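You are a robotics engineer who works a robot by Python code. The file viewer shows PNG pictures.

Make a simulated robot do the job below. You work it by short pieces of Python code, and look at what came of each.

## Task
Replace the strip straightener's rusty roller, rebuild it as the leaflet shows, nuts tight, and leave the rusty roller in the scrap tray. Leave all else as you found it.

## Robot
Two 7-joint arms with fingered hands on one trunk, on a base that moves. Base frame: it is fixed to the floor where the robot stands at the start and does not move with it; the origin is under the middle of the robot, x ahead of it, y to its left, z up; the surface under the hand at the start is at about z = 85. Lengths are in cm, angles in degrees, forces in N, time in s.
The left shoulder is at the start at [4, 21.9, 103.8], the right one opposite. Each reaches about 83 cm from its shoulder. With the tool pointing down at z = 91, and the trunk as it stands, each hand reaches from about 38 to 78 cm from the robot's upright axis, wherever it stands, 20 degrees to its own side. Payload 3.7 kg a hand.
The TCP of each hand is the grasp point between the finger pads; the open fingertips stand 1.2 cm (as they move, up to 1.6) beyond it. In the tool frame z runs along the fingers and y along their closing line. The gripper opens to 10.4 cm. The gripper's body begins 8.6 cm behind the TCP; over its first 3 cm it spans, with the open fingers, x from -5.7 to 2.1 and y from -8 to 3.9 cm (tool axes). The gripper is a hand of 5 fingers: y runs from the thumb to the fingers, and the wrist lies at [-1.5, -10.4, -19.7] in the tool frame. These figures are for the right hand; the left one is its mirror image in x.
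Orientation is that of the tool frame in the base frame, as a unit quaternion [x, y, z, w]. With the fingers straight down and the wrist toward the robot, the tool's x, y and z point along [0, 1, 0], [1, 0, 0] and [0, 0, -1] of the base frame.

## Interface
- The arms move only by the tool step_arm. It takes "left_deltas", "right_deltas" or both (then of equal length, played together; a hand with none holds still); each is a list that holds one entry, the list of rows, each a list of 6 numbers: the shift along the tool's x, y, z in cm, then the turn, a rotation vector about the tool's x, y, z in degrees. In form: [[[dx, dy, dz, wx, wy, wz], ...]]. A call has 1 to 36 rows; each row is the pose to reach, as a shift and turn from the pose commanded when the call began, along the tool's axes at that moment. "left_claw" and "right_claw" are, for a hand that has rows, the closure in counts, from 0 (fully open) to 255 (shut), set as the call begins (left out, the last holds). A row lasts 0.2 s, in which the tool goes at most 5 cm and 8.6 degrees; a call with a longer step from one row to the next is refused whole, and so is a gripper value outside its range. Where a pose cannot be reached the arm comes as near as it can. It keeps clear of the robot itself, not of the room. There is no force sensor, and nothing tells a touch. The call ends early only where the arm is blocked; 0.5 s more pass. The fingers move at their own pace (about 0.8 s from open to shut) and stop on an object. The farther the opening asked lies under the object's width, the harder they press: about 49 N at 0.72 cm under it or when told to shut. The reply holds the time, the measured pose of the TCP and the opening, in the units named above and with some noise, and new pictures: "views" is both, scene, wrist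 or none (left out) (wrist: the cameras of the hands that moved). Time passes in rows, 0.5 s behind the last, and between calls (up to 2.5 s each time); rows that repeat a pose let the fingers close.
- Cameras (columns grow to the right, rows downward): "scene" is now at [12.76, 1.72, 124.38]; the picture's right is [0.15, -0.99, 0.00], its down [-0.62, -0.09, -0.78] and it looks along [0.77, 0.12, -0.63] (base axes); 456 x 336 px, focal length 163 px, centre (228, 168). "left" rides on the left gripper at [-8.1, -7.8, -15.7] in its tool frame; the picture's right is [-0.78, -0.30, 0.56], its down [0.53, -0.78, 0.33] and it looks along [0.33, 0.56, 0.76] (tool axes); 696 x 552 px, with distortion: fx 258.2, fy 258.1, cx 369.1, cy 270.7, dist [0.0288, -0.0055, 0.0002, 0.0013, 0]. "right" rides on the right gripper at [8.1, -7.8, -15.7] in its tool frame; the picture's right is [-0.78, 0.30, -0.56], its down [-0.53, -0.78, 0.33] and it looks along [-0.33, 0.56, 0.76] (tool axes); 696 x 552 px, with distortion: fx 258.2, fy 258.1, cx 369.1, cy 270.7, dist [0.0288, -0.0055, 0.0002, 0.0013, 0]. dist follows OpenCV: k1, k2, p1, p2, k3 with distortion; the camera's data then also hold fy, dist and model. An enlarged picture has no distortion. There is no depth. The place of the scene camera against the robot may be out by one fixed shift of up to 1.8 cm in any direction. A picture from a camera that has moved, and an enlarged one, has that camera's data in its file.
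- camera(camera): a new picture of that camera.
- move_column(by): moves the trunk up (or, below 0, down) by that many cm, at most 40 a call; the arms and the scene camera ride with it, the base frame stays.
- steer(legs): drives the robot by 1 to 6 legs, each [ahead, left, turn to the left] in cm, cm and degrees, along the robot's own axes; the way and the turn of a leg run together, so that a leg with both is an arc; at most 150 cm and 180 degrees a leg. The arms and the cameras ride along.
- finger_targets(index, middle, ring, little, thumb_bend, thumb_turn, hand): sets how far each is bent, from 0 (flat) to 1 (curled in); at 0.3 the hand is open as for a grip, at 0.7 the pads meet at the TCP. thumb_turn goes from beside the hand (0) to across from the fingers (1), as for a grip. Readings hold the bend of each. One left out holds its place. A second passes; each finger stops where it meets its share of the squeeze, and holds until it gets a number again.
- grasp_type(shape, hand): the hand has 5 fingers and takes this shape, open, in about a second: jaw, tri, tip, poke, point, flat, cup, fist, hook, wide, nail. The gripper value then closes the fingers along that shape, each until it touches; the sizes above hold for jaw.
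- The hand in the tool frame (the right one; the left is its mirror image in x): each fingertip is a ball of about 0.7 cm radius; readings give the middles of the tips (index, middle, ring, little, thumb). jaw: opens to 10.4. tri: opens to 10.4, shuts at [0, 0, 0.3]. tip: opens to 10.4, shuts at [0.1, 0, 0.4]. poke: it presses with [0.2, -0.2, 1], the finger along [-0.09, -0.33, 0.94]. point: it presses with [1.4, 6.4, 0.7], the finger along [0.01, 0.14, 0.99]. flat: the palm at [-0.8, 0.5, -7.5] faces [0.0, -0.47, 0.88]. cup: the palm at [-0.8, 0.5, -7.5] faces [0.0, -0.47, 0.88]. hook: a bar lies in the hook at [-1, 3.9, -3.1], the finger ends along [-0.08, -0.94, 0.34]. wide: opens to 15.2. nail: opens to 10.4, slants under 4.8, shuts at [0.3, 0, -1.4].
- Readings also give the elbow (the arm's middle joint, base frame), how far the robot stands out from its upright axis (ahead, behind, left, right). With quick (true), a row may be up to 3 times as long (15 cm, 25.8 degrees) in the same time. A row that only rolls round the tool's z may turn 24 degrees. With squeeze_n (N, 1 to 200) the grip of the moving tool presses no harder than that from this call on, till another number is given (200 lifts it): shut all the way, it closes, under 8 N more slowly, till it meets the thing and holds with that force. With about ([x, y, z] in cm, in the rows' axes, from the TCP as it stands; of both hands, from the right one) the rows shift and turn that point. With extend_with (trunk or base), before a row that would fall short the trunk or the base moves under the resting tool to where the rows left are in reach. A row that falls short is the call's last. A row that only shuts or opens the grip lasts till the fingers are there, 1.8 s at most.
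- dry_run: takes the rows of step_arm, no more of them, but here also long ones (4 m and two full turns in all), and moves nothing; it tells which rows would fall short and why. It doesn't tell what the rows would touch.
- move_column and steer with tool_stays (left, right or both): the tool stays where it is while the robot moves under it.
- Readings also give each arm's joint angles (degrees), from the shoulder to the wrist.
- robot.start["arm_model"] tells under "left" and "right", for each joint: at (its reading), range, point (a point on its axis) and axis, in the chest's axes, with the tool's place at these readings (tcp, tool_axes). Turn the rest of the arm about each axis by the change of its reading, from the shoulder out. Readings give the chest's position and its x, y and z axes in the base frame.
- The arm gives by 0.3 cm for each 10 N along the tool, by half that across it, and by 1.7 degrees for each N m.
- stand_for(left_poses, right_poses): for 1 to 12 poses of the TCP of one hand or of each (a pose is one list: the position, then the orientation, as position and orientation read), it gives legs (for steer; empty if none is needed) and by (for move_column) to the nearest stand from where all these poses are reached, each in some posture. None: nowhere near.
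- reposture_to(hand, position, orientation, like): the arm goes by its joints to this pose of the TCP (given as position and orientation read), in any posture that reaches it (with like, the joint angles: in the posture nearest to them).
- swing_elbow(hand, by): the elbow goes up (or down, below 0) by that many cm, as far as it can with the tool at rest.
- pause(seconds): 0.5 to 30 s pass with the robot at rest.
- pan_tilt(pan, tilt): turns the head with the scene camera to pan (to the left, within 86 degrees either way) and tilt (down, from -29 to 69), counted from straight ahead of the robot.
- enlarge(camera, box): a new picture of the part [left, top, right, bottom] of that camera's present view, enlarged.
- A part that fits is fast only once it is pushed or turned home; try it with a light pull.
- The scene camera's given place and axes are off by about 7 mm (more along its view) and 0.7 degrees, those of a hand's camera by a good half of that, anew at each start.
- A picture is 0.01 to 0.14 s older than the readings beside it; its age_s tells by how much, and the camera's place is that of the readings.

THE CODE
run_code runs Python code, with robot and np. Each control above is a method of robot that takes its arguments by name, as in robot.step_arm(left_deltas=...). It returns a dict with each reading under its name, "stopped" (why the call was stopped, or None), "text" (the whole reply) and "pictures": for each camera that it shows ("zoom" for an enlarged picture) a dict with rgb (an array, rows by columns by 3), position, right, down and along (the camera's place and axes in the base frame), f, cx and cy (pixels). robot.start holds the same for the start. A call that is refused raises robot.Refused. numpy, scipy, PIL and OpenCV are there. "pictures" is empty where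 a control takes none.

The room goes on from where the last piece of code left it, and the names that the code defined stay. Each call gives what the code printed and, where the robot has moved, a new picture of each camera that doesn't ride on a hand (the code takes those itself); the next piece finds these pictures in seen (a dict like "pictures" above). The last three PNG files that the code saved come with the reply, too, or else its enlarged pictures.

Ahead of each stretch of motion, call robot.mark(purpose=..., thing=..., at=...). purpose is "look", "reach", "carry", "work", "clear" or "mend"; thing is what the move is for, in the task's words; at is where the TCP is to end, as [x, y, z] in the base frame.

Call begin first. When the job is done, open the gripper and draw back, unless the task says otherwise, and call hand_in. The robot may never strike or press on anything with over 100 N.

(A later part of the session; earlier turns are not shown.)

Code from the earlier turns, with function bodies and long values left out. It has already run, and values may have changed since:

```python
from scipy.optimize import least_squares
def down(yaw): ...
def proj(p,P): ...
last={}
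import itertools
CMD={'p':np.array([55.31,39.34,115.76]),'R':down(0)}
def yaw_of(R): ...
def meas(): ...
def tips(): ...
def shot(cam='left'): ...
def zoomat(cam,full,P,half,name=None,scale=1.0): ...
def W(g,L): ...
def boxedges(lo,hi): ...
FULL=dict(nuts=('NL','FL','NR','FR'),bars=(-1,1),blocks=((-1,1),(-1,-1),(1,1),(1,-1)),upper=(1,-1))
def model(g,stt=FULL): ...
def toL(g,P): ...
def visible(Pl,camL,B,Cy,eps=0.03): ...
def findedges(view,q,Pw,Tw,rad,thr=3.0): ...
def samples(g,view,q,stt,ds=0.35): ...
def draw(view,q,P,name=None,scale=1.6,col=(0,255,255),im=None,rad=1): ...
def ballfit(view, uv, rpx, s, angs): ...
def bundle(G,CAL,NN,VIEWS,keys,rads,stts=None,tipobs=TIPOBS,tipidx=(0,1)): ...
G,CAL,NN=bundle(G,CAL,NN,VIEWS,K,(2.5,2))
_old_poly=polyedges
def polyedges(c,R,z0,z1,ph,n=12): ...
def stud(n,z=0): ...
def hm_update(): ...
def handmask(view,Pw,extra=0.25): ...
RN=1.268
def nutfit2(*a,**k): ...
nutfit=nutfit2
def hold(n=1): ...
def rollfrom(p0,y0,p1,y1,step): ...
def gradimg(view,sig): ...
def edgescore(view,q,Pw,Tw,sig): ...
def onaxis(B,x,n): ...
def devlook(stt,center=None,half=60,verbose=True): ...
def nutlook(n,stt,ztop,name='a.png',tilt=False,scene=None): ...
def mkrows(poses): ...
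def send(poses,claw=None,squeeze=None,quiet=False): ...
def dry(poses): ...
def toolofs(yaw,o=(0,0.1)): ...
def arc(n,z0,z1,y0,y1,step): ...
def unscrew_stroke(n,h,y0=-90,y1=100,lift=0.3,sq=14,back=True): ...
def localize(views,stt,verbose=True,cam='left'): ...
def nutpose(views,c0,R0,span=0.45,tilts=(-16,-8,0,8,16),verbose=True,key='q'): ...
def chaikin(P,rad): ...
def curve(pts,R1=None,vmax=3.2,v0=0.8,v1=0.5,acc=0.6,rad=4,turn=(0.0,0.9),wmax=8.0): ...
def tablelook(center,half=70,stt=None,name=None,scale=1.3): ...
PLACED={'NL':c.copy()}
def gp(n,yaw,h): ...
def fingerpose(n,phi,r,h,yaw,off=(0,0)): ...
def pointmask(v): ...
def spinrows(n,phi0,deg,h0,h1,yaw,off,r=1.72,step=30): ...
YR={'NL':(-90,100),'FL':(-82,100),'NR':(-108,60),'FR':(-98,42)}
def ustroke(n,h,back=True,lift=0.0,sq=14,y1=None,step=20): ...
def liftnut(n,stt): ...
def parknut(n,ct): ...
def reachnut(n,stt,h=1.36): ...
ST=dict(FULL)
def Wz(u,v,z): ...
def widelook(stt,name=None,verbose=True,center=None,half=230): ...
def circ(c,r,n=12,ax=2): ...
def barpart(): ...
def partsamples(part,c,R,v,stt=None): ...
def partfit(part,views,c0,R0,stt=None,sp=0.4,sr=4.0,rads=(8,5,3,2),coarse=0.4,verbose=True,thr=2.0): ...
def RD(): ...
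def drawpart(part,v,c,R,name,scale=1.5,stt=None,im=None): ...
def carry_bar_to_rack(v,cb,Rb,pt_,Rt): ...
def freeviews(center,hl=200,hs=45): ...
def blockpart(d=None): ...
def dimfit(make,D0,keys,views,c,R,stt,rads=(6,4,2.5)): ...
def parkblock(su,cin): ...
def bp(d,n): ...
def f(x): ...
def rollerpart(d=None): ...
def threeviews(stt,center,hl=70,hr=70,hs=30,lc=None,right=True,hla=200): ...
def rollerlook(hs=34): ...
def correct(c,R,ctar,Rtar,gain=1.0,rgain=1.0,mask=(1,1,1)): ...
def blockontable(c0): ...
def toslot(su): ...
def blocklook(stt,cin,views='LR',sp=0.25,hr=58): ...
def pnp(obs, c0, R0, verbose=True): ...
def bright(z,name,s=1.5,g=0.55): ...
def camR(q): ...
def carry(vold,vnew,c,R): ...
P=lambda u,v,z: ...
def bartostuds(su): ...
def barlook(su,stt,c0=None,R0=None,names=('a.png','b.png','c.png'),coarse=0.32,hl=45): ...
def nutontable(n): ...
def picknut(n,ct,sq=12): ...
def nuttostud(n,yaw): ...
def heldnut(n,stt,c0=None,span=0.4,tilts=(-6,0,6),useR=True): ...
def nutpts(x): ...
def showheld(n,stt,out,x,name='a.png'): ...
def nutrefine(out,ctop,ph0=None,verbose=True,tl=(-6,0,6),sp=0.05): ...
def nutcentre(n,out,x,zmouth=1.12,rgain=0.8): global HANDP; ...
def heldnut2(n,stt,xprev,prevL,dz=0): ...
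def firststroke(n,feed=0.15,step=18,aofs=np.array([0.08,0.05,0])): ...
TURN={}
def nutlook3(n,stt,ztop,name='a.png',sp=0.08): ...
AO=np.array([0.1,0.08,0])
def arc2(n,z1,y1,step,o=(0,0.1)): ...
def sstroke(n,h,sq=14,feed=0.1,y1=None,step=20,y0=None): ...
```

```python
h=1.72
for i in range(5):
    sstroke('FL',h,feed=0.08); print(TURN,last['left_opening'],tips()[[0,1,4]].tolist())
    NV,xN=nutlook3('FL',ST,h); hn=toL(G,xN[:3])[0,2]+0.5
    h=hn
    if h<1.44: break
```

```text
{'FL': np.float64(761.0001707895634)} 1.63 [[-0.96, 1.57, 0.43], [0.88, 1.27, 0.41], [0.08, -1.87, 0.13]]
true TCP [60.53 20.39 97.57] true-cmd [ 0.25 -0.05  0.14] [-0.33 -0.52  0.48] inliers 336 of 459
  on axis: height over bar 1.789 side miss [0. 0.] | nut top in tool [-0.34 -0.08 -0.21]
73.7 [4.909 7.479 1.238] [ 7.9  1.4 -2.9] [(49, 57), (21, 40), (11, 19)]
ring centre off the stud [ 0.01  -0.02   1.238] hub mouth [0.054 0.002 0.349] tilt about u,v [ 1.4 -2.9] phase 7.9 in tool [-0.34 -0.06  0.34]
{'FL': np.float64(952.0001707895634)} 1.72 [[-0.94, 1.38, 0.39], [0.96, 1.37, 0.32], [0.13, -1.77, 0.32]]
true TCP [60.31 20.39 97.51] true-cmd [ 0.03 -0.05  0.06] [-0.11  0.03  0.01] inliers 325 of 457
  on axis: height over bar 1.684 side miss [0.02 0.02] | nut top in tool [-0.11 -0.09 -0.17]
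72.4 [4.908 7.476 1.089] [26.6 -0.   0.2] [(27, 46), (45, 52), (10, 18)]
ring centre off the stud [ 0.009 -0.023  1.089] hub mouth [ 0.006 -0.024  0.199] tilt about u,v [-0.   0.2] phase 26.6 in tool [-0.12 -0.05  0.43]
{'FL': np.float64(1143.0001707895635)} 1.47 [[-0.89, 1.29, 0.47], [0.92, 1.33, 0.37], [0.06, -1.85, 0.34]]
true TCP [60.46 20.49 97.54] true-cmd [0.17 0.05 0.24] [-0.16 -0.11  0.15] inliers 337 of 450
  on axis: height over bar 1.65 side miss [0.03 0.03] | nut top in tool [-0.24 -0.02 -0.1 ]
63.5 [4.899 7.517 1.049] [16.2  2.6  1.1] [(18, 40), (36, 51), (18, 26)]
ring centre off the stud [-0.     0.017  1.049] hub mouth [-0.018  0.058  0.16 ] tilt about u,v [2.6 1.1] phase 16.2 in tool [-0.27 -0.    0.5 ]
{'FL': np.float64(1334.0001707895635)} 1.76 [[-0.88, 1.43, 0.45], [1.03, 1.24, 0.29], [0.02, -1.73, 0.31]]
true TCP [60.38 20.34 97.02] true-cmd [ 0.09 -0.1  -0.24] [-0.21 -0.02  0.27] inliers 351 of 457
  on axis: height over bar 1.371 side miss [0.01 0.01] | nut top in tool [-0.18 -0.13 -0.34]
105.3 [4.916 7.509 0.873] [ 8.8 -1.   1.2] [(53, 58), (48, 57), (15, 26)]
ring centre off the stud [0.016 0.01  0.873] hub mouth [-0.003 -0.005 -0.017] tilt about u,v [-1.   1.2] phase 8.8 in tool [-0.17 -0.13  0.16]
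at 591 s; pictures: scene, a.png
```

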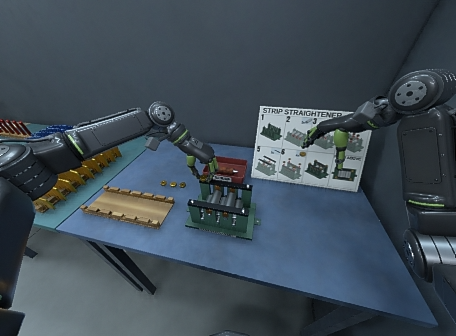

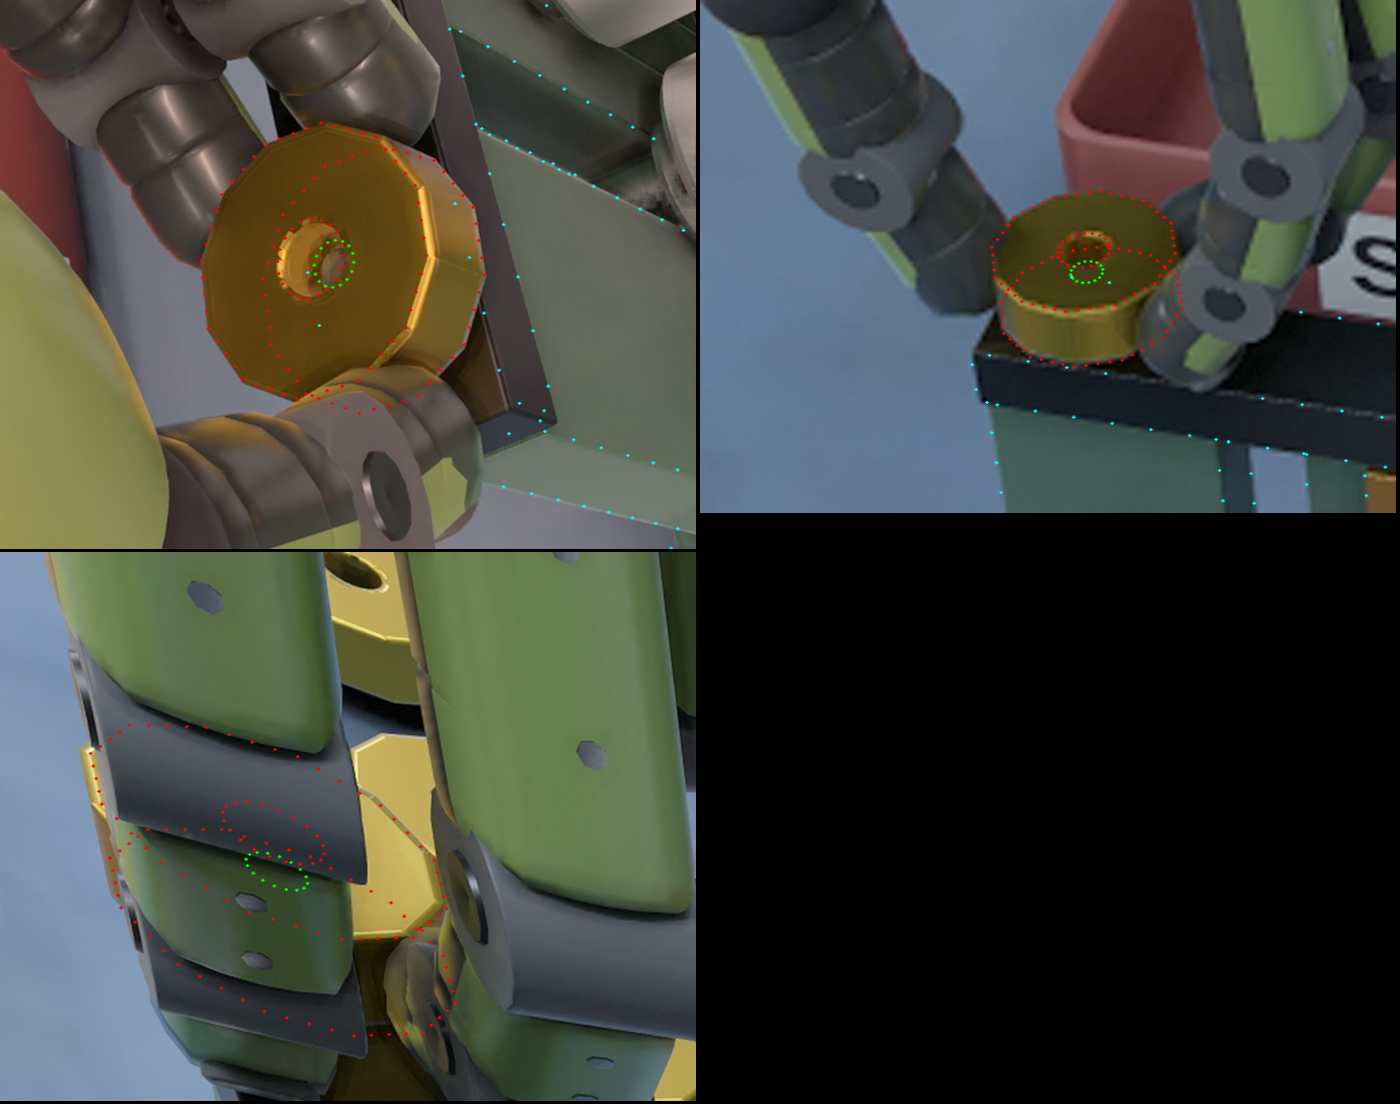

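```python
def axisfit(n,vs,h0,ph0=None,verbose=True):
    """nut on its stud: only height and phase are free"""
    s0=stud(n)
    def geo(x):
        E=np.array(_old_poly([0,0],RN,-1.0,0,x[1])); ts=np.array([.14,.32,.5,.68,.86])
        Pl=(E[:,0,None]+(E[:,1]-E[:,0])[:,None]*ts[None,:,None]).reshape(-1,3); T=np.repeat(E[:,1]-E[:,0],5,0); T/=np.linalg.norm(T,axis=1,keepdims=True)
        return Pl,s0+[0,0,x[0]]+RD().apply(Pl),RD().apply(T)
    def vis(v,x):
        q=v['q']; Pl,Pw,Tw=geo(x); cl=RD().inv().apply(q['position']-s0-[0,0,x[0]]); rn=Pl[:,:2]/np.linalg.norm(Pl[:,:2],axis=1,keepdims=True)
        face=((cl[:2]-Pl[:,:2])*rn).sum(1)/np.linalg.norm(cl); top=Pl[:,2]>-.5; m=(top&((face<0.0)|(face>0.25)))|(~top&(face>0.08))
        p,R=v['true']; o=q['position']; D=Pw-o; L=np.linalg.norm(D,axis=1); D=D/L[:,None]
        for i,r_,ex in ((0,.72,[0,.5,-1.6]),(1,.72,[0,.5,-1.6]),(4,.85,[0,-1.2,-2.4])):
            for s_ in (0,.33,.66,1):
                c=p+R.apply(v['tips'][i]+s_*np.array(ex))-o; t=D@c; dd=np.linalg.norm(c-t[:,None]*D,axis=1); m&=~((dd<r_)&(t-np.sqrt(np.maximum(r_**2-dd**2,0))<L+0.03))
        uv=proj(q,Pw); H,Wd=v['rgb'].shape[:2]; m&=(uv[:,0]>6)&(uv[:,0]<Wd-6)&(uv[:,1]>6)&(uv[:,1]<H-6)
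        return Pw,Tw,m
    res=[]
    for dh in (-0.12,0,0.12):
        for ph in ((0,7.5,15,22.5) if ph0 is None else (ph0,)):
            x=np.array([h0+dh,ph],float)
            for rad in (0.08,0.045,0.03):
                data=[]
                for v in vs:
                    Pw,Tw,m=vis(v,x); ppc=v['q']['f']/np.linalg.norm(v['q']['position']-s0); tg,nn,ok=findedges(v,v['q'],Pw,Tw,max(2.0,rad*ppc),2.0); data.append((v['q'],m&ok,tg,nn,ppc))
                def err(x):
                    Pw=geo(x)[1]; return np.concatenate([((proj(q,Pw)-tg)*nn).sum(1)[m]/ppc for q,m,tg,nn,ppc in data])
                def f(x):
                    e=err(x)/(0.02 if rad<0.04 else 0.04); return np.r_[np.sign(e)*np.sqrt(np.log1p(e*e)),(x[0]-h0)/0.5,(x[1]-ph)/30]
                x=least_squares(f,x,max_nfev=12).x
            e=err(x); res.append((np.exp(-0.5*(e/0.02)**2).sum(),x,len(e)))
    sc,x,k=max(res,key=lambda t:t[0]); return x[0],x[1]%30,round(sc),k
def nutviews(n,stt,ztop):
    cen=stud(n,1.2)
    Lf=shot(); A=zoomat('left',Lf,[W(G,[0,0,-2])[0]*0.6+0.4*stud(n,0)],170); B=zoomat('left',Lf,[cen],42); A['stt']=B['stt']=stt; hand=localize([A,B],stt,False); out=dict(LA=A,L=B)
    Sf=shot('scene'); SA=zoomat('scene',Sf,[Wz(0,0,93)],45); SB=zoomat('scene',Sf,[cen],14); SA['cmd']=SB['cmd']=hand; localize([SA,SB],stt,False,'scene'); out.update(S=SB,SA=SA)
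    if n[0]=='F':
        Rf=shot('right'); RA=zoomat('right',Rf,[Wz(2,0,93)],130); RB=zoomat('right',Rf,[cen],36); RA['cmd']=RB['cmd']=hand
        try: localize([RA,RB],stt,False,'right'); out.update(R=RB,RA=RA)
        except Exception as e: pass
    for v in out.values(): v['hand']=v['true']=hand
    return out
def nutstate(n,stt,h0,name='a.png'):
    out=nutviews(n,stt,h0); x,Pw=nutfit([out['L']],stud(n,h0),verbose=False); o=out['L']['q']['position']; d=x[:3]-o; s0=stud(n); hL=(o+d*((s0[:2]-o[:2])@d[:2]/(d[:2]@d[:2])))[2]-G['zb']
    r={k:axisfit(n,[out[k]],h0,x[3]) for k in ('S','R') if k in out}
    hs=r['S'][0]; print(f"{n} turned {TURN.get(n,0):.0f} yaw {yaw_of(CMD['R']):.0f} | L height {hL:.3f} phase {x[3]%30:.1f} |",' | '.join(f"{k} {v[0]:.3f} ({v[2]}/{v[3]})" for k,v in r.items()),'| TCP-cmd',(out['L']['true'][0]-CMD['p']).round(2),'open',last['left_opening'])
    if name:
        import io,contextlib
        with contextlib.redirect_stdout(io.StringIO()): showheld(n,stt,out,np.r_[s0+[0,0,hs-0.5],x[3],0,0],name)
    return hL,hs,x[3]%30,out
print('before swing'); _=nutstate('FL',ST,1.47,'b.png')
robot.mark(purpose='work',thing='nut',at=[float(v) for v in gp('FL',-88,1.3)])
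send(hold(1)+arc2('FL',G['zb']+1.33,103,22),claw=158,quiet=True)
_=nutstate('FL',ST,1.47)
```

```text
before swing
FL turned 1334 yaw -88 | L height 1.375 phase 8.7 | S 1.422 (42/61) | R 1.375 (19/30) | TCP-cmd [ 0.09 -0.1  -0.23] open 1.76
FL turned 1334 yaw 103 | L height 1.532 phase 8.6 | S 1.424 (49/74) | R 1.410 (32/51) | TCP-cmd [-0.14  0.    0.05] open 3.97
at 595 s; pictures: scene, b.png, a.png
```

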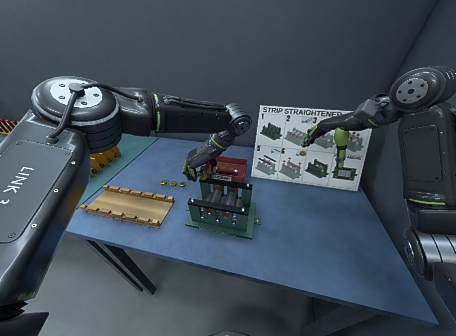

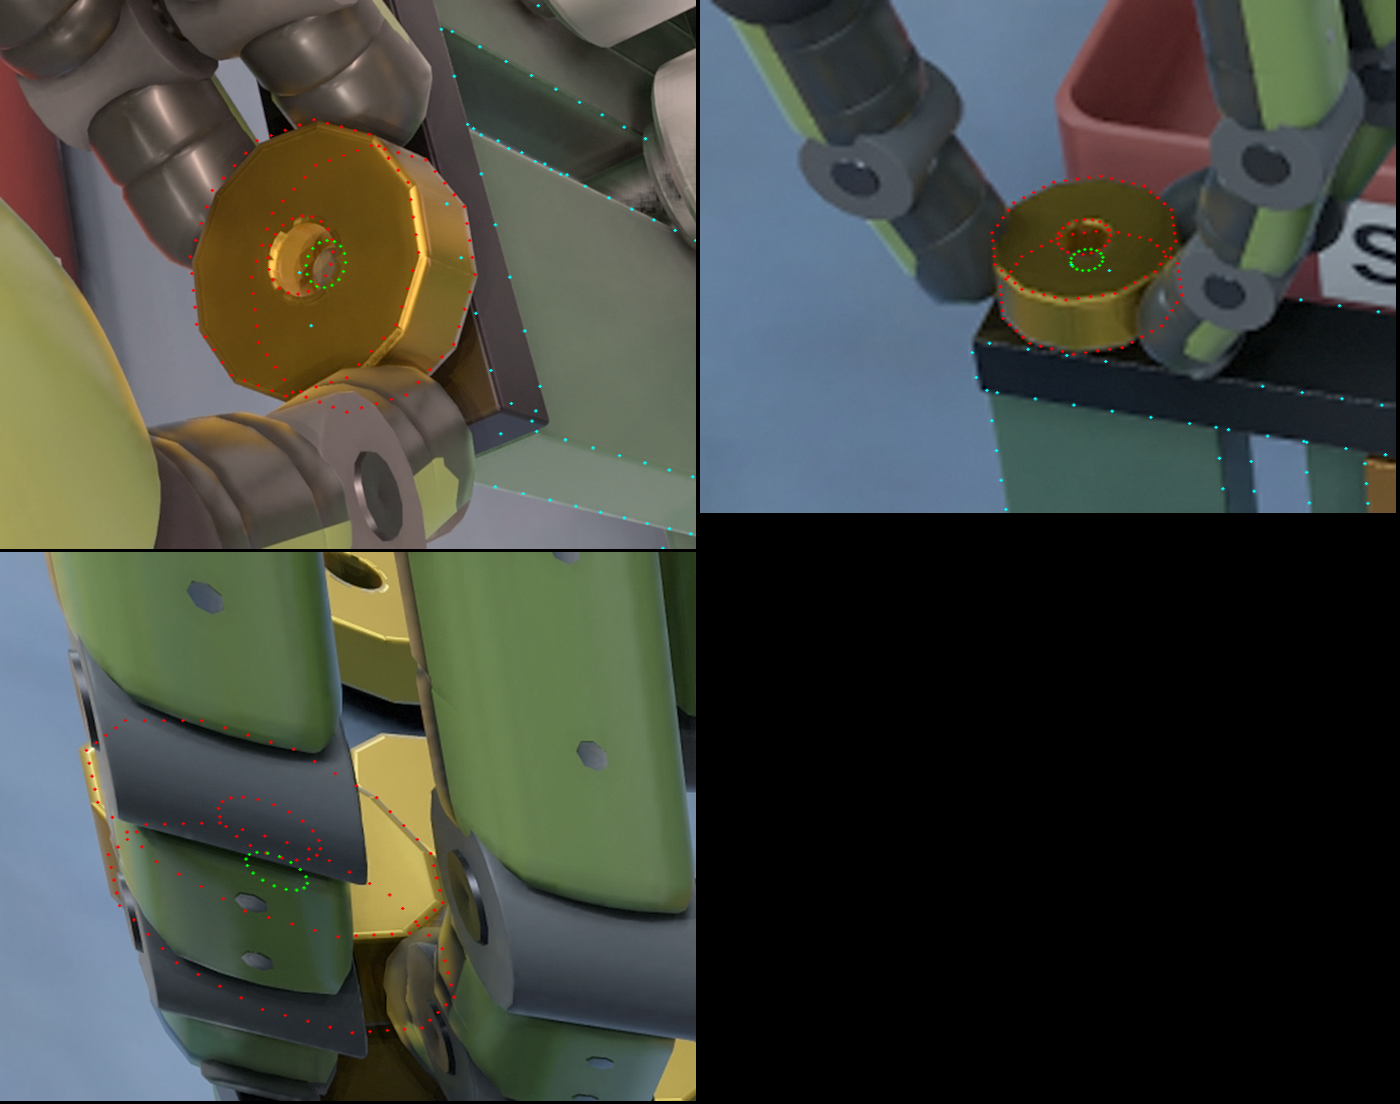

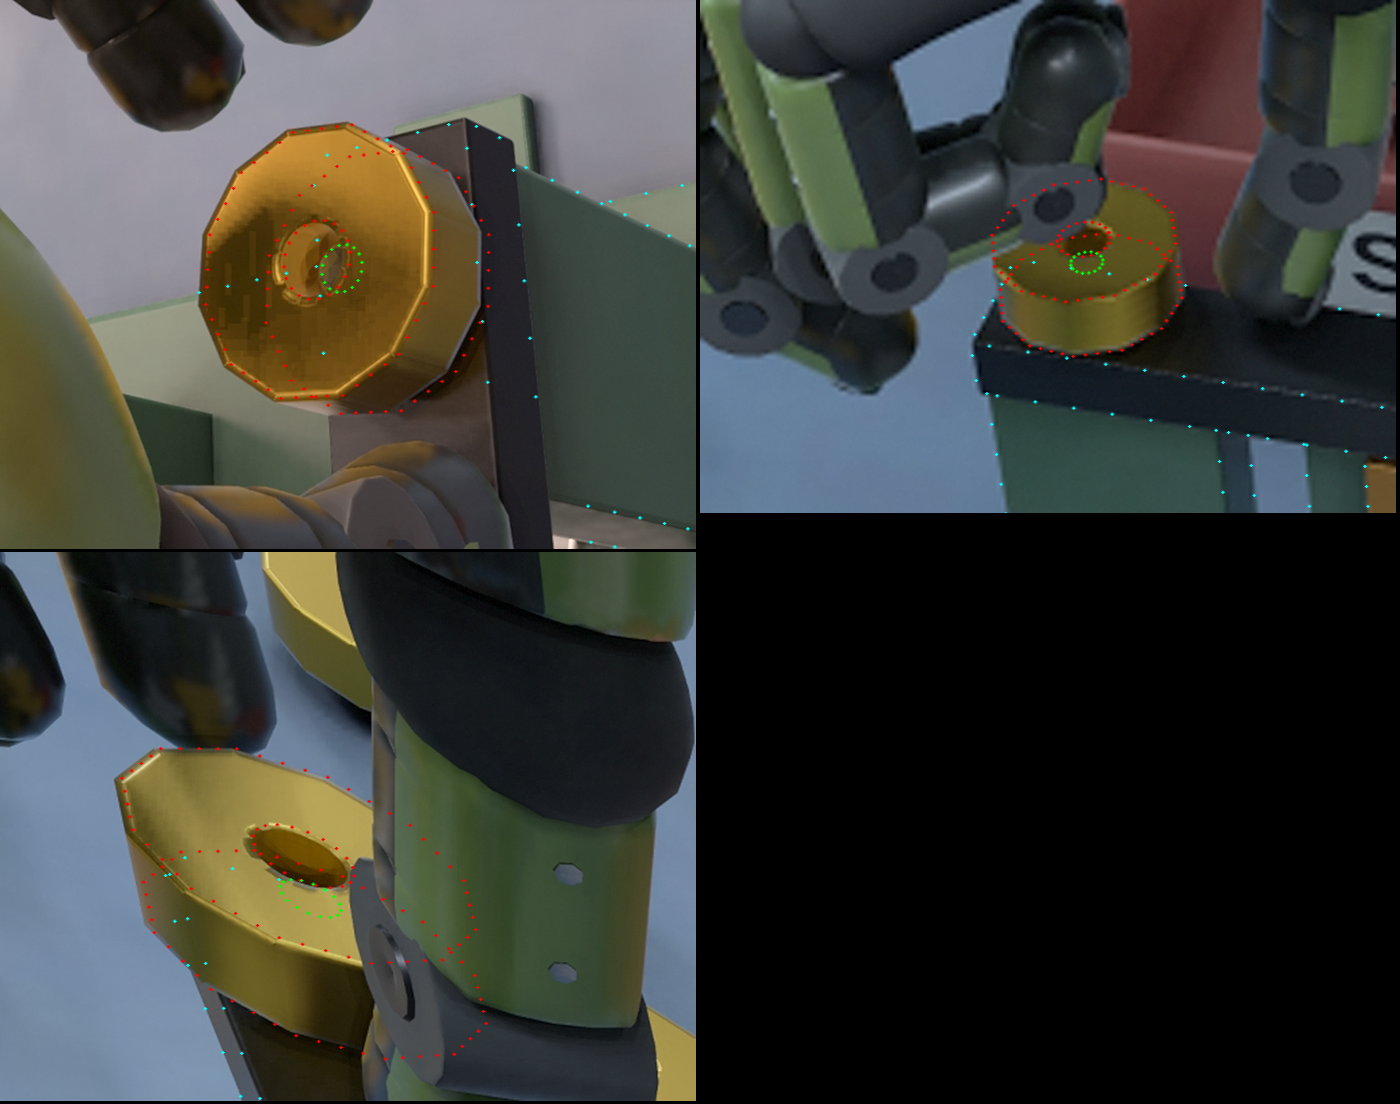

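```python
def phase(n,stt,h=1.42,name=None):
    A,B=devlook(stt,stud(n,h),verbose=False); x,Pw=nutfit([B],stud(n,h),verbose=False)
    if name: draw(B,B['q'],Pw,name,1.2,col=(255,0,0))
    return x[3]%30,yaw_of(B['true'][1]),B['true'][1].inv().apply(stud(n,h)-B['true'][0])
def tighten(n,stt,ph,segs,sq=25,close=True,step=16):
    if close: send(hold(1),claw=255,squeeze=sq,quiet=True)
    for s in segs:
        y0=yaw_of(CMD['R']); y1=max(y0-s,YR[n][0])
        if y0-y1<3: break
        send(arc2(n,CMD['p'][2],y1,step),quiet=True); TURN[n]+=y0-y1
        p2,yt,ct=phase(n,stt,name='a.png'); lag=(p2-(ph-(y0-y1))+8)%30-8
        print(f"yaw {y0:.0f}->{y1:.0f} (true {yt:.1f}) phase {ph:.1f}->{p2:.1f} lag {lag:.1f} open {last['left_opening']} nut in tool",ct.round(2),tips()[[0,1,4]].tolist()); ph=p2
        if lag>5: return ph,True
    return ph,False
ph,stalled=tighten('FL',ST,8.6,(75,45,45,26))
```

```text
yaw 103->28 (true 28.1) phase 8.6->21.4 lag -2.2 open 1.37 nut in tool [-0.14 -0.23 -0.11] [[-0.93, 1.32, 0.43], [0.65, 1.17, 0.37], [-0.11, -1.89, 0.37]]
yaw 28->-17 (true -16.3) phase 21.4->6.4 lag 0.1 open 1.37 nut in tool [-0.16 -0.21 -0.22] [[-0.93, 1.32, 0.43], [0.68, 1.22, 0.41], [0.01, -1.92, 0.18]]
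yaw -17->-62 (true -61.9) phase 6.4->29.5 lag 8.1 open 1.37 nut in tool [-0.49 -0.36 -0.24] [[-1.02, 1.33, 0.39], [0.77, 1.18, 0.39], [-0.24, -1.91, 0.37]]
at 600 s; pictures: scene, a.png
```

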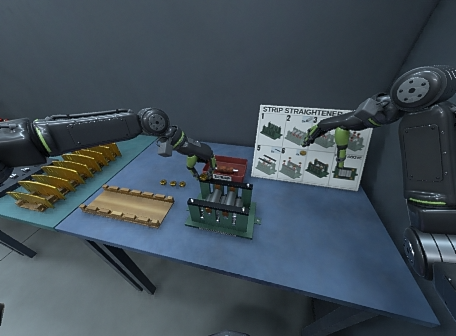

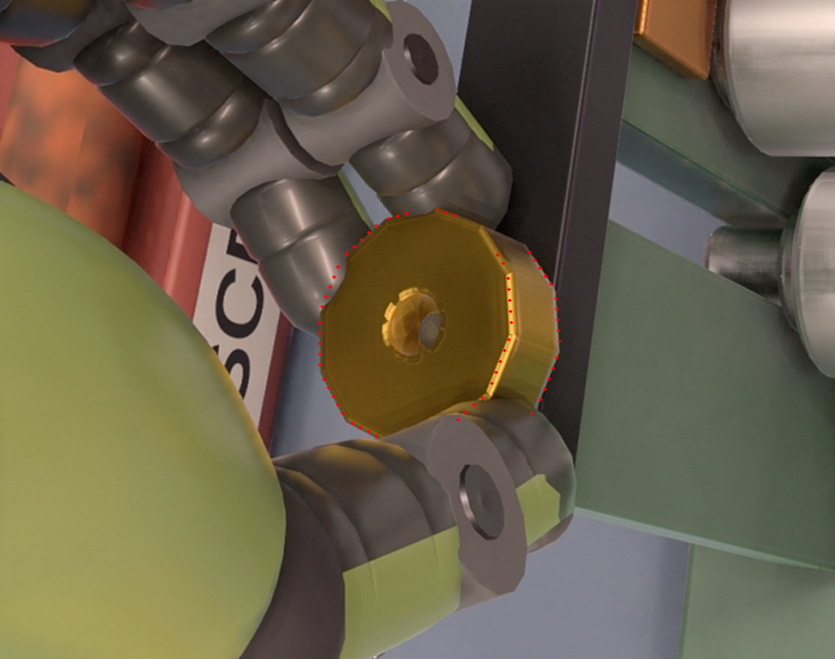

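```python
ph,stalled=tighten('FL',ST,ph,(20,),close=False,step=8)
_=nutstate('FL',ST,1.40,'b.png')
```

```text
yaw -62->-82 (true -81.6) phase 29.5->10.9 lag 1.4 open 1.43 nut in tool [-0.28 -0.29 -0.34] [[-0.61, 1.36, 0.47], [0.77, 1.18, 0.39], [-0.24, -1.91, 0.37]]
FL turned 1519 yaw -82 | L height 1.367 phase 10.6 | S 1.382 (45/65) | R 1.454 (21/32) | TCP-cmd [ 0.21 -0.23 -0.25] open 1.43
at 601 s; pictures: scene, a.png, b.png
```

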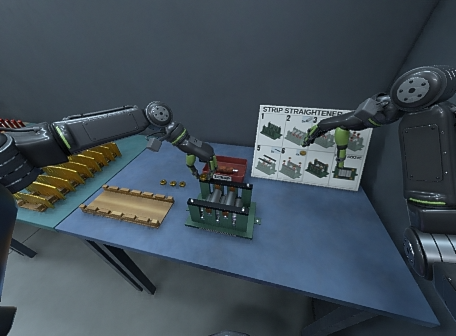

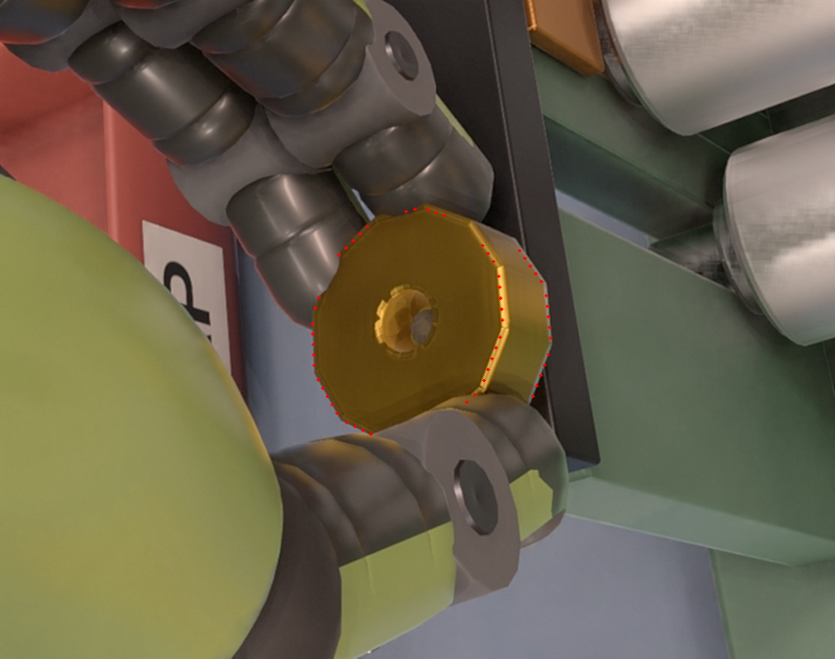

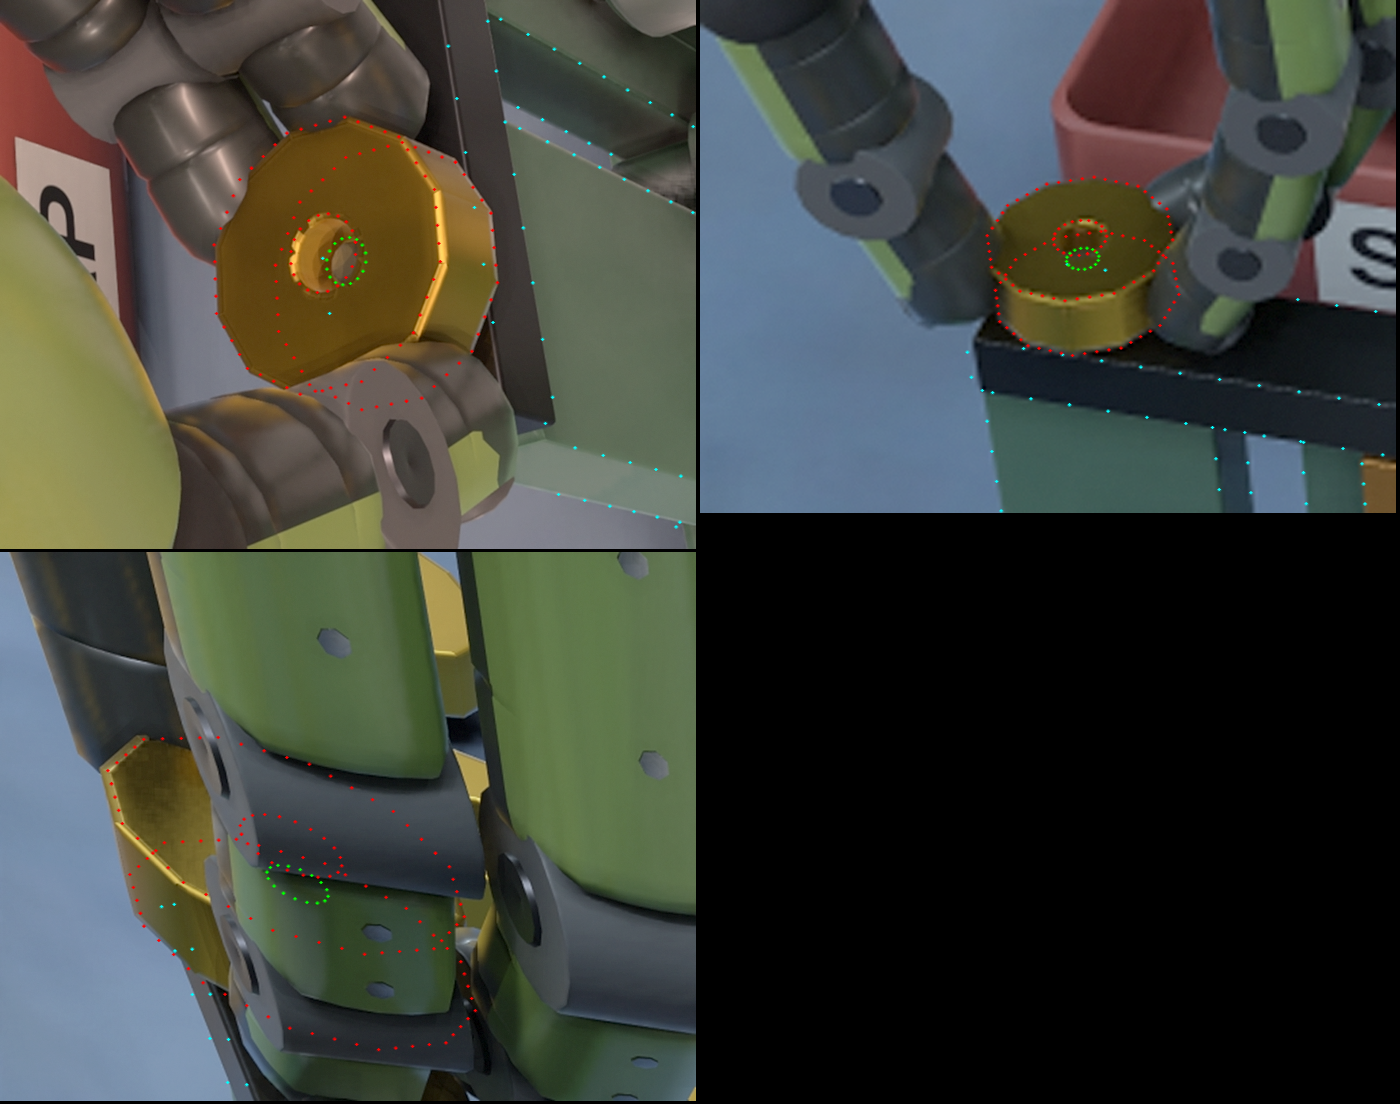

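```python
robot.mark(purpose='work',thing='nut',at=[float(v) for v in gp('FL',-60,1.33)])
send(hold(1)+arc2('FL',G['zb']+1.36,30,22),claw=158,quiet=True)
ph,yt,ct=phase('FL',ST); print('phase when let go',ph)
def tighten(n,stt,ph,segs,sq=30,close=True,step=10,need=14):
    if close: send(hold(1),claw=255,squeeze=sq,quiet=True)
    tot=0
    for s in segs:
        y0=yaw_of(CMD['R']); y1=max(y0-s,YR[n][0])
        if y0-y1<3: break
        send(arc2(n,CMD['p'][2],y1,step),quiet=True); TURN[n]+=y0-y1
        p2,yt,ct=phase(n,stt,name='a.png'); lag=(p2-(ph-(y0-y1))+5)%30-5; tot+=lag
        print(f"yaw {y0:.0f}->{y1:.0f} (true {yt:.1f}) phase {ph:.1f}->{p2:.1f} lag {lag:.1f} open {last['left_opening']} nut in tool",ct.round(2),tips()[[0,1,4]].tolist()); ph=p2
        if lag>need: return ph,True
    return ph,False
ph,stalled=tighten('FL',ST,ph,(20,20,20,20,20))
```

```text
phase when let go 10.546212554310344
yaw 30->10 (true 10.4) phase 10.5->8.9 lag 18.4 open 1.52 nut in tool [-0.17  0.02 -0.29] [[-0.68, 1.47, 0.36], [1.1, 1.08, 0.31], [-0.41, -1.69, 0.33]]
at 607 s; pictures: scene, a.png
```

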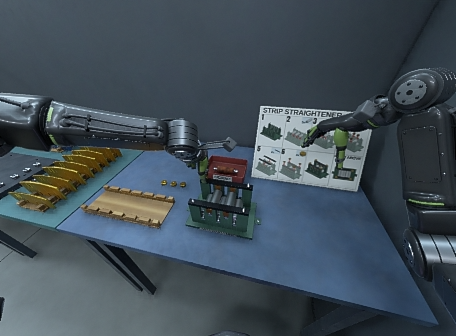

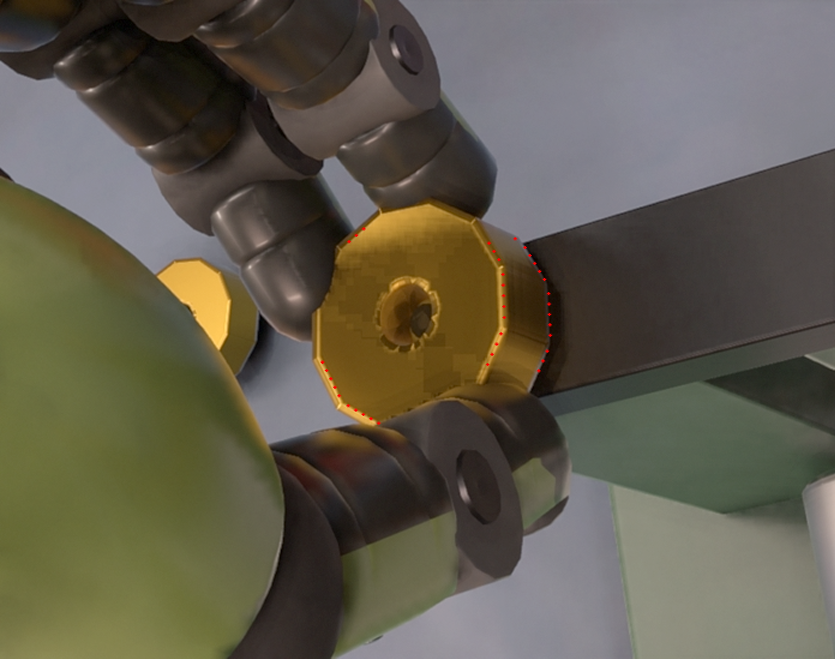

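```python
ph,stalled=tighten('FL',ST,ph,(20,20,20),close=False)
```

```text
yaw 10->-10 (true -9.2) phase 8.9->24.2 lag 5.2 open 1.38 nut in tool [-0.25  0.   -0.07] [[-0.97, 1.6, 0.32], [0.92, 1.23, 0.28], [-0.41, -1.69, 0.33]]
yaw -10->-30 (true -30.0) phase 24.2->14.8 lag 10.6 open 0.99 nut in tool [-0.02 -0.8  -0.09] [[-0.83, 1.04, 0.37], [0.93, 0.97, 0.26], [1.01, 0.62, -0.7]]
yaw -30->-50 (true -49.8) phase 14.8->15.5 lag 20.7 open 0.0 nut in tool [ 0.06 -0.8   0.5 ] [[-0.97, 0.51, 0.38], [0.85, 1.07, 0.5], [0.98, 0.75, -0.5]]
at 610 s; pictures: scene, a.png
```

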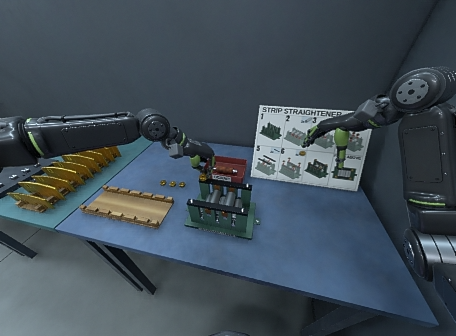

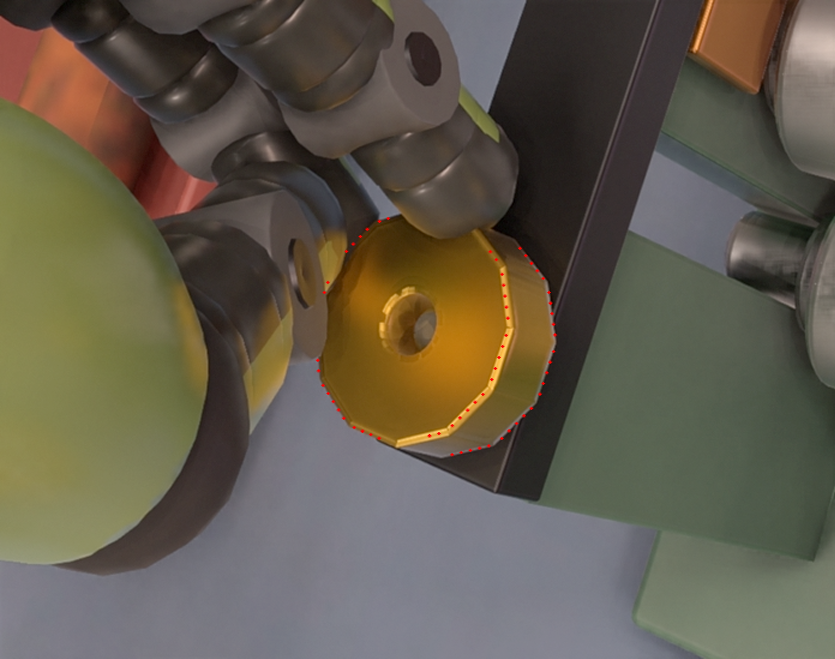

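```python
robot.mark(purpose='mend',thing='nut',at=[float(v) for v in gp('FL',25,1.18)])
send(hold(1),claw=158,quiet=True)
send(arc2('FL',G['zb']+1.3,25,20),quiet=True); send([(CMD['p']-[0,0,0.12],CMD['R'])],quiet=True)
ph,yt,ct=phase('FL',ST); print('phase when let go',ph,ct.round(2))
robot.mark(purpose='work',thing='nut',at=[float(v) for v in gp('FL',-15,1.18)])
ph,stalled=tighten('FL',ST,ph,(20,20),sq=35,need=99)
```

```text
phase when let go 15.871714485613978 [-0.12 -0.04 -0.24]
yaw 25->5 (true 5.2) phase 15.9->15.3 lag 19.4 open 1.36 nut in tool [-0.07  0.22 -0.1 ] [[-0.73, 1.6, 0.36], [1.3, 1.16, 0.35], [-0.45, -1.5, 0.25]]
yaw 5->-15 (true -14.8) phase 15.3->14.7 lag 19.3 open 0.71 nut in tool [-0.45 -0.91 -0.17] [[-0.58, 0.81, 0.27], [0.77, 0.7, 0.03], [0.95, 0.55, -0.64]]
at 619 s; pictures: scene, a.png
```

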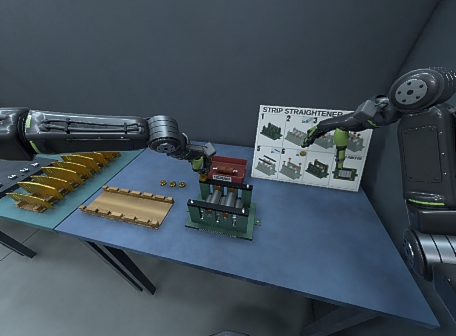

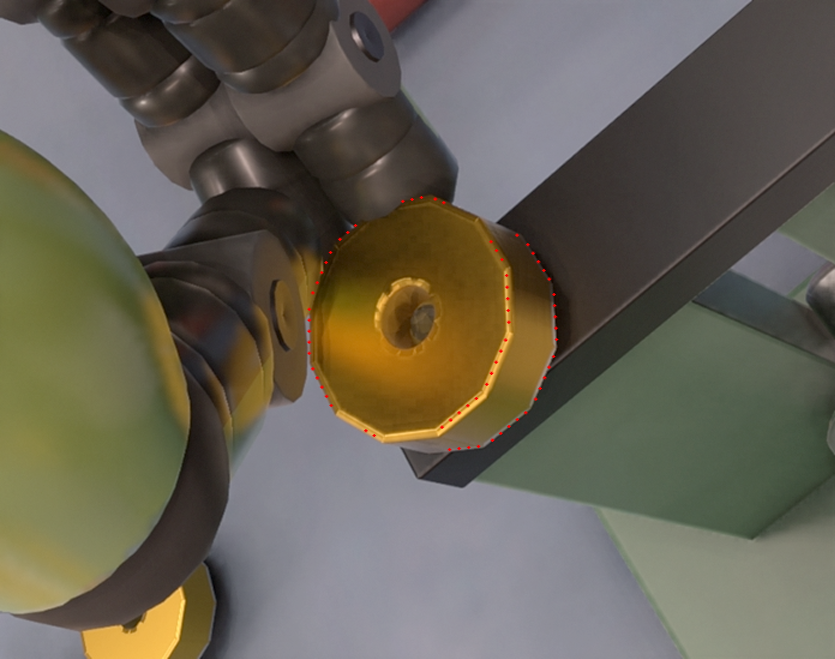

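```python
def tonut(n,via=None):
    robot.mark(purpose='clear',thing='nut',at=[float(v) for v in CMD['p']+[0,0,4]])
    send(hold(1),claw=150,quiet=True)
    pn=PLACED[n]+toolofs(0)+[0.1,0.05,0]; pn[2]=88.3
    robot.mark(purpose='reach',thing='nut',at=[float(pn[0]),float(pn[1]),86.4])
    rows=curve([np.r_[CMD['p'][:2],102.3],np.r_[pn[:2],101.0],pn],down(0),rad=[2.5,6],vmax=3.2,v0=0.6,v1=0.4,acc=0.55,turn=(0.1,0.8)); t=dry(rows); assert t.startswith('every'),t
    send(rows+rows[-1:]); return nutontable(n)
ST_=lambda nuts: dict(ST,nuts=tuple(nuts))
print(FULL)
ct,ph=tonut('FR')
CUR=ST
Sf=shot('scene'); SA=zoomat('scene',Sf,[Wz(0,0,93)],45); SB=zoomat('scene',Sf,[stud('FL',1)],12); localize([SA,SB],ST,False,'scene'); SB['true']=meas()
Rf=shot('right'); RA=zoomat('right',Rf,[Wz(2,0,93)],130); RB=zoomat('right',Rf,[stud('FL',1)],30); localize([RA,RB],ST,False,'right'); RB['true']=meas()
print(axisfit('FL',[SB],1.39),axisfit('FL',[RB],1.39)); bright(RB,'b.png',1.3,0.6)
```

```text
{'nuts': ('NL', 'FL', 'NR', 'FR'), 'bars': (-1, 1), 'blocks': ((-1, 1), (-1, -1), (1, 1), (1, -1)), 'upper': (1, -1)}
t=624.4 cmd [66.24 40.52 88.3 ] yaw 0.0 | meas-cmd [-0.05 -0.08  0.07] [-0.24  0.08 -0.16] | open 4.25 | q [106, 59, -123, 88, 75, -39, 40] chest z 113.76
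nut centre [66.1  40.42 86.1 ] axis [0.041 0.027 0.999] tilt 2.8 score 61.7 of 76
nut in tool [ 0.043 -0.034  2.38 ] phase 28.8
(np.float64(1.4008617029298047), np.float64(14.713660984302857), 50, 81) (np.float64(1.3905628858034513), np.float64(15.079308837750945), 56, 75)
at 624 s; pictures: scene, a.png, b.png
```

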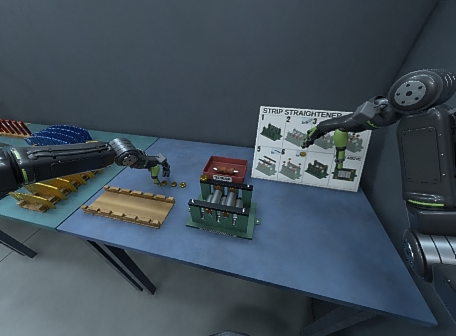

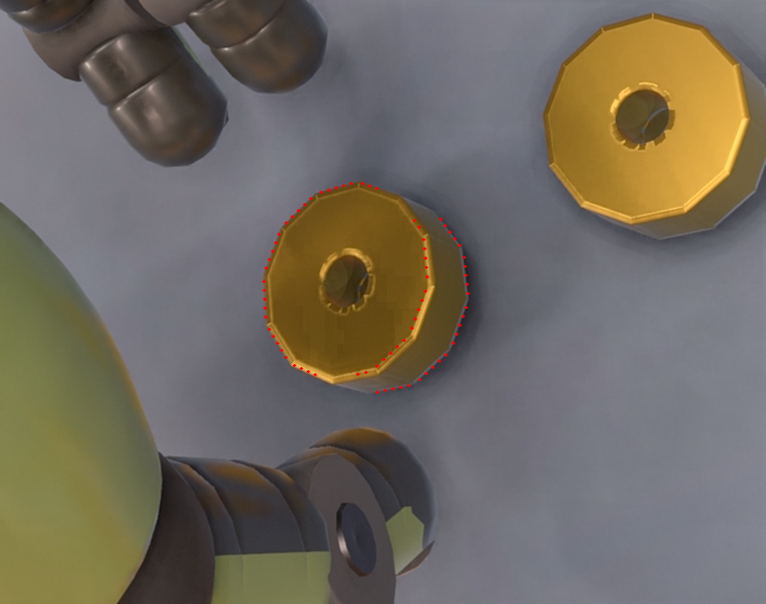

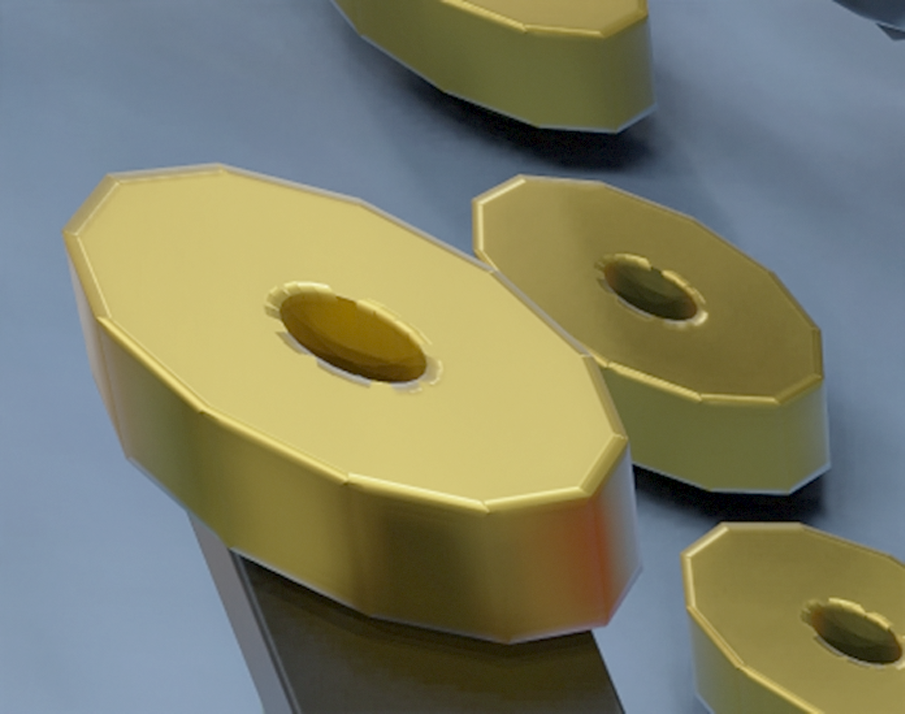

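```python
def nuttostud(n,yaw,o=(-0.3,0.0)):
    above=np.r_[stud(n)[:2],G['zb']+2.25+0.38]+toolofs(yaw,o)+[0.1,0.08,0]; p0=CMD['p']
    robot.mark(purpose='carry',thing='nut',at=[float(v) for v in above-[0,0,0.9]])
    rows=curve([p0+[0,0,15.5],above+[0,0.5,3.6],above],down(yaw),rad=[6,2.5],vmax=3,v0=0.5,v1=0.35,acc=0.5,turn=(0.12,0.85)); t=dry(rows); assert t.startswith('every'),t
    send(rows+rows[-1:]*2); print(tips()[[0,1,4]].tolist())
def heldnut3(n,stt,cin=(0.3,-0.05,0.38),cz=1.9):
    cen=stud(n,cz)
    Lf=shot(); A=zoomat('left',Lf,[W(G,[0,0,-2])[0]*0.6+0.4*stud(n,0)],170); B=zoomat('left',Lf,[cen],42); A['stt']=B['stt']=stt; hand=localize([A,B],stt); out=dict(LA=A,L=B)
    Sf=shot('scene'); SA=zoomat('scene',Sf,[Wz(0,0,93)],45); SB=zoomat('scene',Sf,[cen],12); SA['cmd']=SB['cmd']=hand; localize([SA,SB],stt,False,'scene'); out.update(S=SB,SA=SA)
    if n[0]=='F':
        Rf=shot('right'); RA=zoomat('right',Rf,[Wz(2,0,93)],130); RB=zoomat('right',Rf,[cen],44); RA['cmd']=RB['cmd']=hand
        try: localize([RA,RB],stt,False,'right'); out.update(R=RB,RA=RA)
        except Exception as e: print('right camera covered')
    print('quality',{k:v['qual'] for k,v in out.items() if k.endswith('A')})
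    for v in out.values(): v['hand']=v['true']=hand
    c0=hand[0]+hand[1].apply(cin); vs=[out[k] for k in ('L','S','R') if k in out]; best=None
    E=np.array(_old_poly([0,0],RN,-0.5,0.5,7)); ts=np.array([.2,.5,.8]); Pl=(E[:,0,None]+(E[:,1]-E[:,0])[:,None]*ts[None,:,None]).reshape(-1,3); T=np.repeat(E[:,1]-E[:,0],3,0); T/=np.linalg.norm(T,axis=1,keepdims=True)
    Pw,Tw=RD().apply(Pl),RD().apply(T); ms=[]
    for v in vs:
        cl=v['q']['position']-c0; face=(Pw[:,:2]/RN)@cl[:2]; ms.append((Pl[:,2]>0)|(face>0.08*np.linalg.norm(cl)))
    g=np.arange(-0.45,0.451,0.05)
    for s in itertools.product(g,g,g[2:-2]):
        sc=sum(edgescore(v,v['q'],c0+np.array(s)+Pw[m],Tw[m],3.0) for v,m in zip(vs,ms))-3*np.dot(s,s)
        if best is None or sc>best[0]: best=(sc,np.array(s))
    x=nutrefine(out,c0+best[1]+[0,0,0.5],ph0=None,tl=(-4,0,4),sp=0.12); showheld(n,stt,out,x); return out,x
STN=ST_(['FL']); G['phFL']=15.0
picknut('FR',ct)
nuttostud('FR',62)
NV,xN=heldnut3('FR',STN)
```

```text
t=627.3 cmd [66.31 40.59 86.38] yaw 0.0 | meas-cmd [-0.14 -0.19 -0.18] [-0.16  0.16 -0.16] | open 1.74 | q [103, 58, -123, 87, 73, -37, 42] chest z 113.76
[[-0.91, 1.48, 0.43], [0.83, 1.27, 0.37], [-0.02, -1.92, 0.33]]
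t=633.0 cmd [59.5   5.44 98.62] yaw 62.0 | meas-cmd [-0.29  0.03 -0.13] [ 0.06  0.22 -0.24] | open 1.54 | q [112, -1, -110, 77, 90, -102, 133] chest z 113.62
[[-0.91, 1.48, 0.43], [0.98, 1.27, 0.39], [-0.02, -1.92, 0.33]]
true TCP [59.31  5.5  98.61] true-cmd [-0.2   0.06 -0.01] [-0.12  0.25 -0.16] inliers 140 of 245
quality {'LA': (140, 245), 'SA': (591, 732), 'RA': (82, 125)}
104.4 [ 5.196 -7.678  2.199] [ 6.8 -0.8 -0.6] [(57, 60), (48, 61), (9, 12)]
102.7 [ 5.197 -7.678  2.202] [ 6.6 -0.9 -0.6] [(56, 58), (45, 60), (11, 12)]
102.3 [ 5.205 -7.677  2.2  ] [ 7.7 -0.9 -0.8] [(60, 60), (42, 59), (10, 15)]
ring centre off the stud [ 0.297 -0.178  2.199] hub mouth [ 0.306 -0.191  1.31 ] tilt about u,v [-0.8 -0.6] phase 6.8 in tool [-0.2  -0.12  0.42]
at 633 s; pictures: scene, a.png
```

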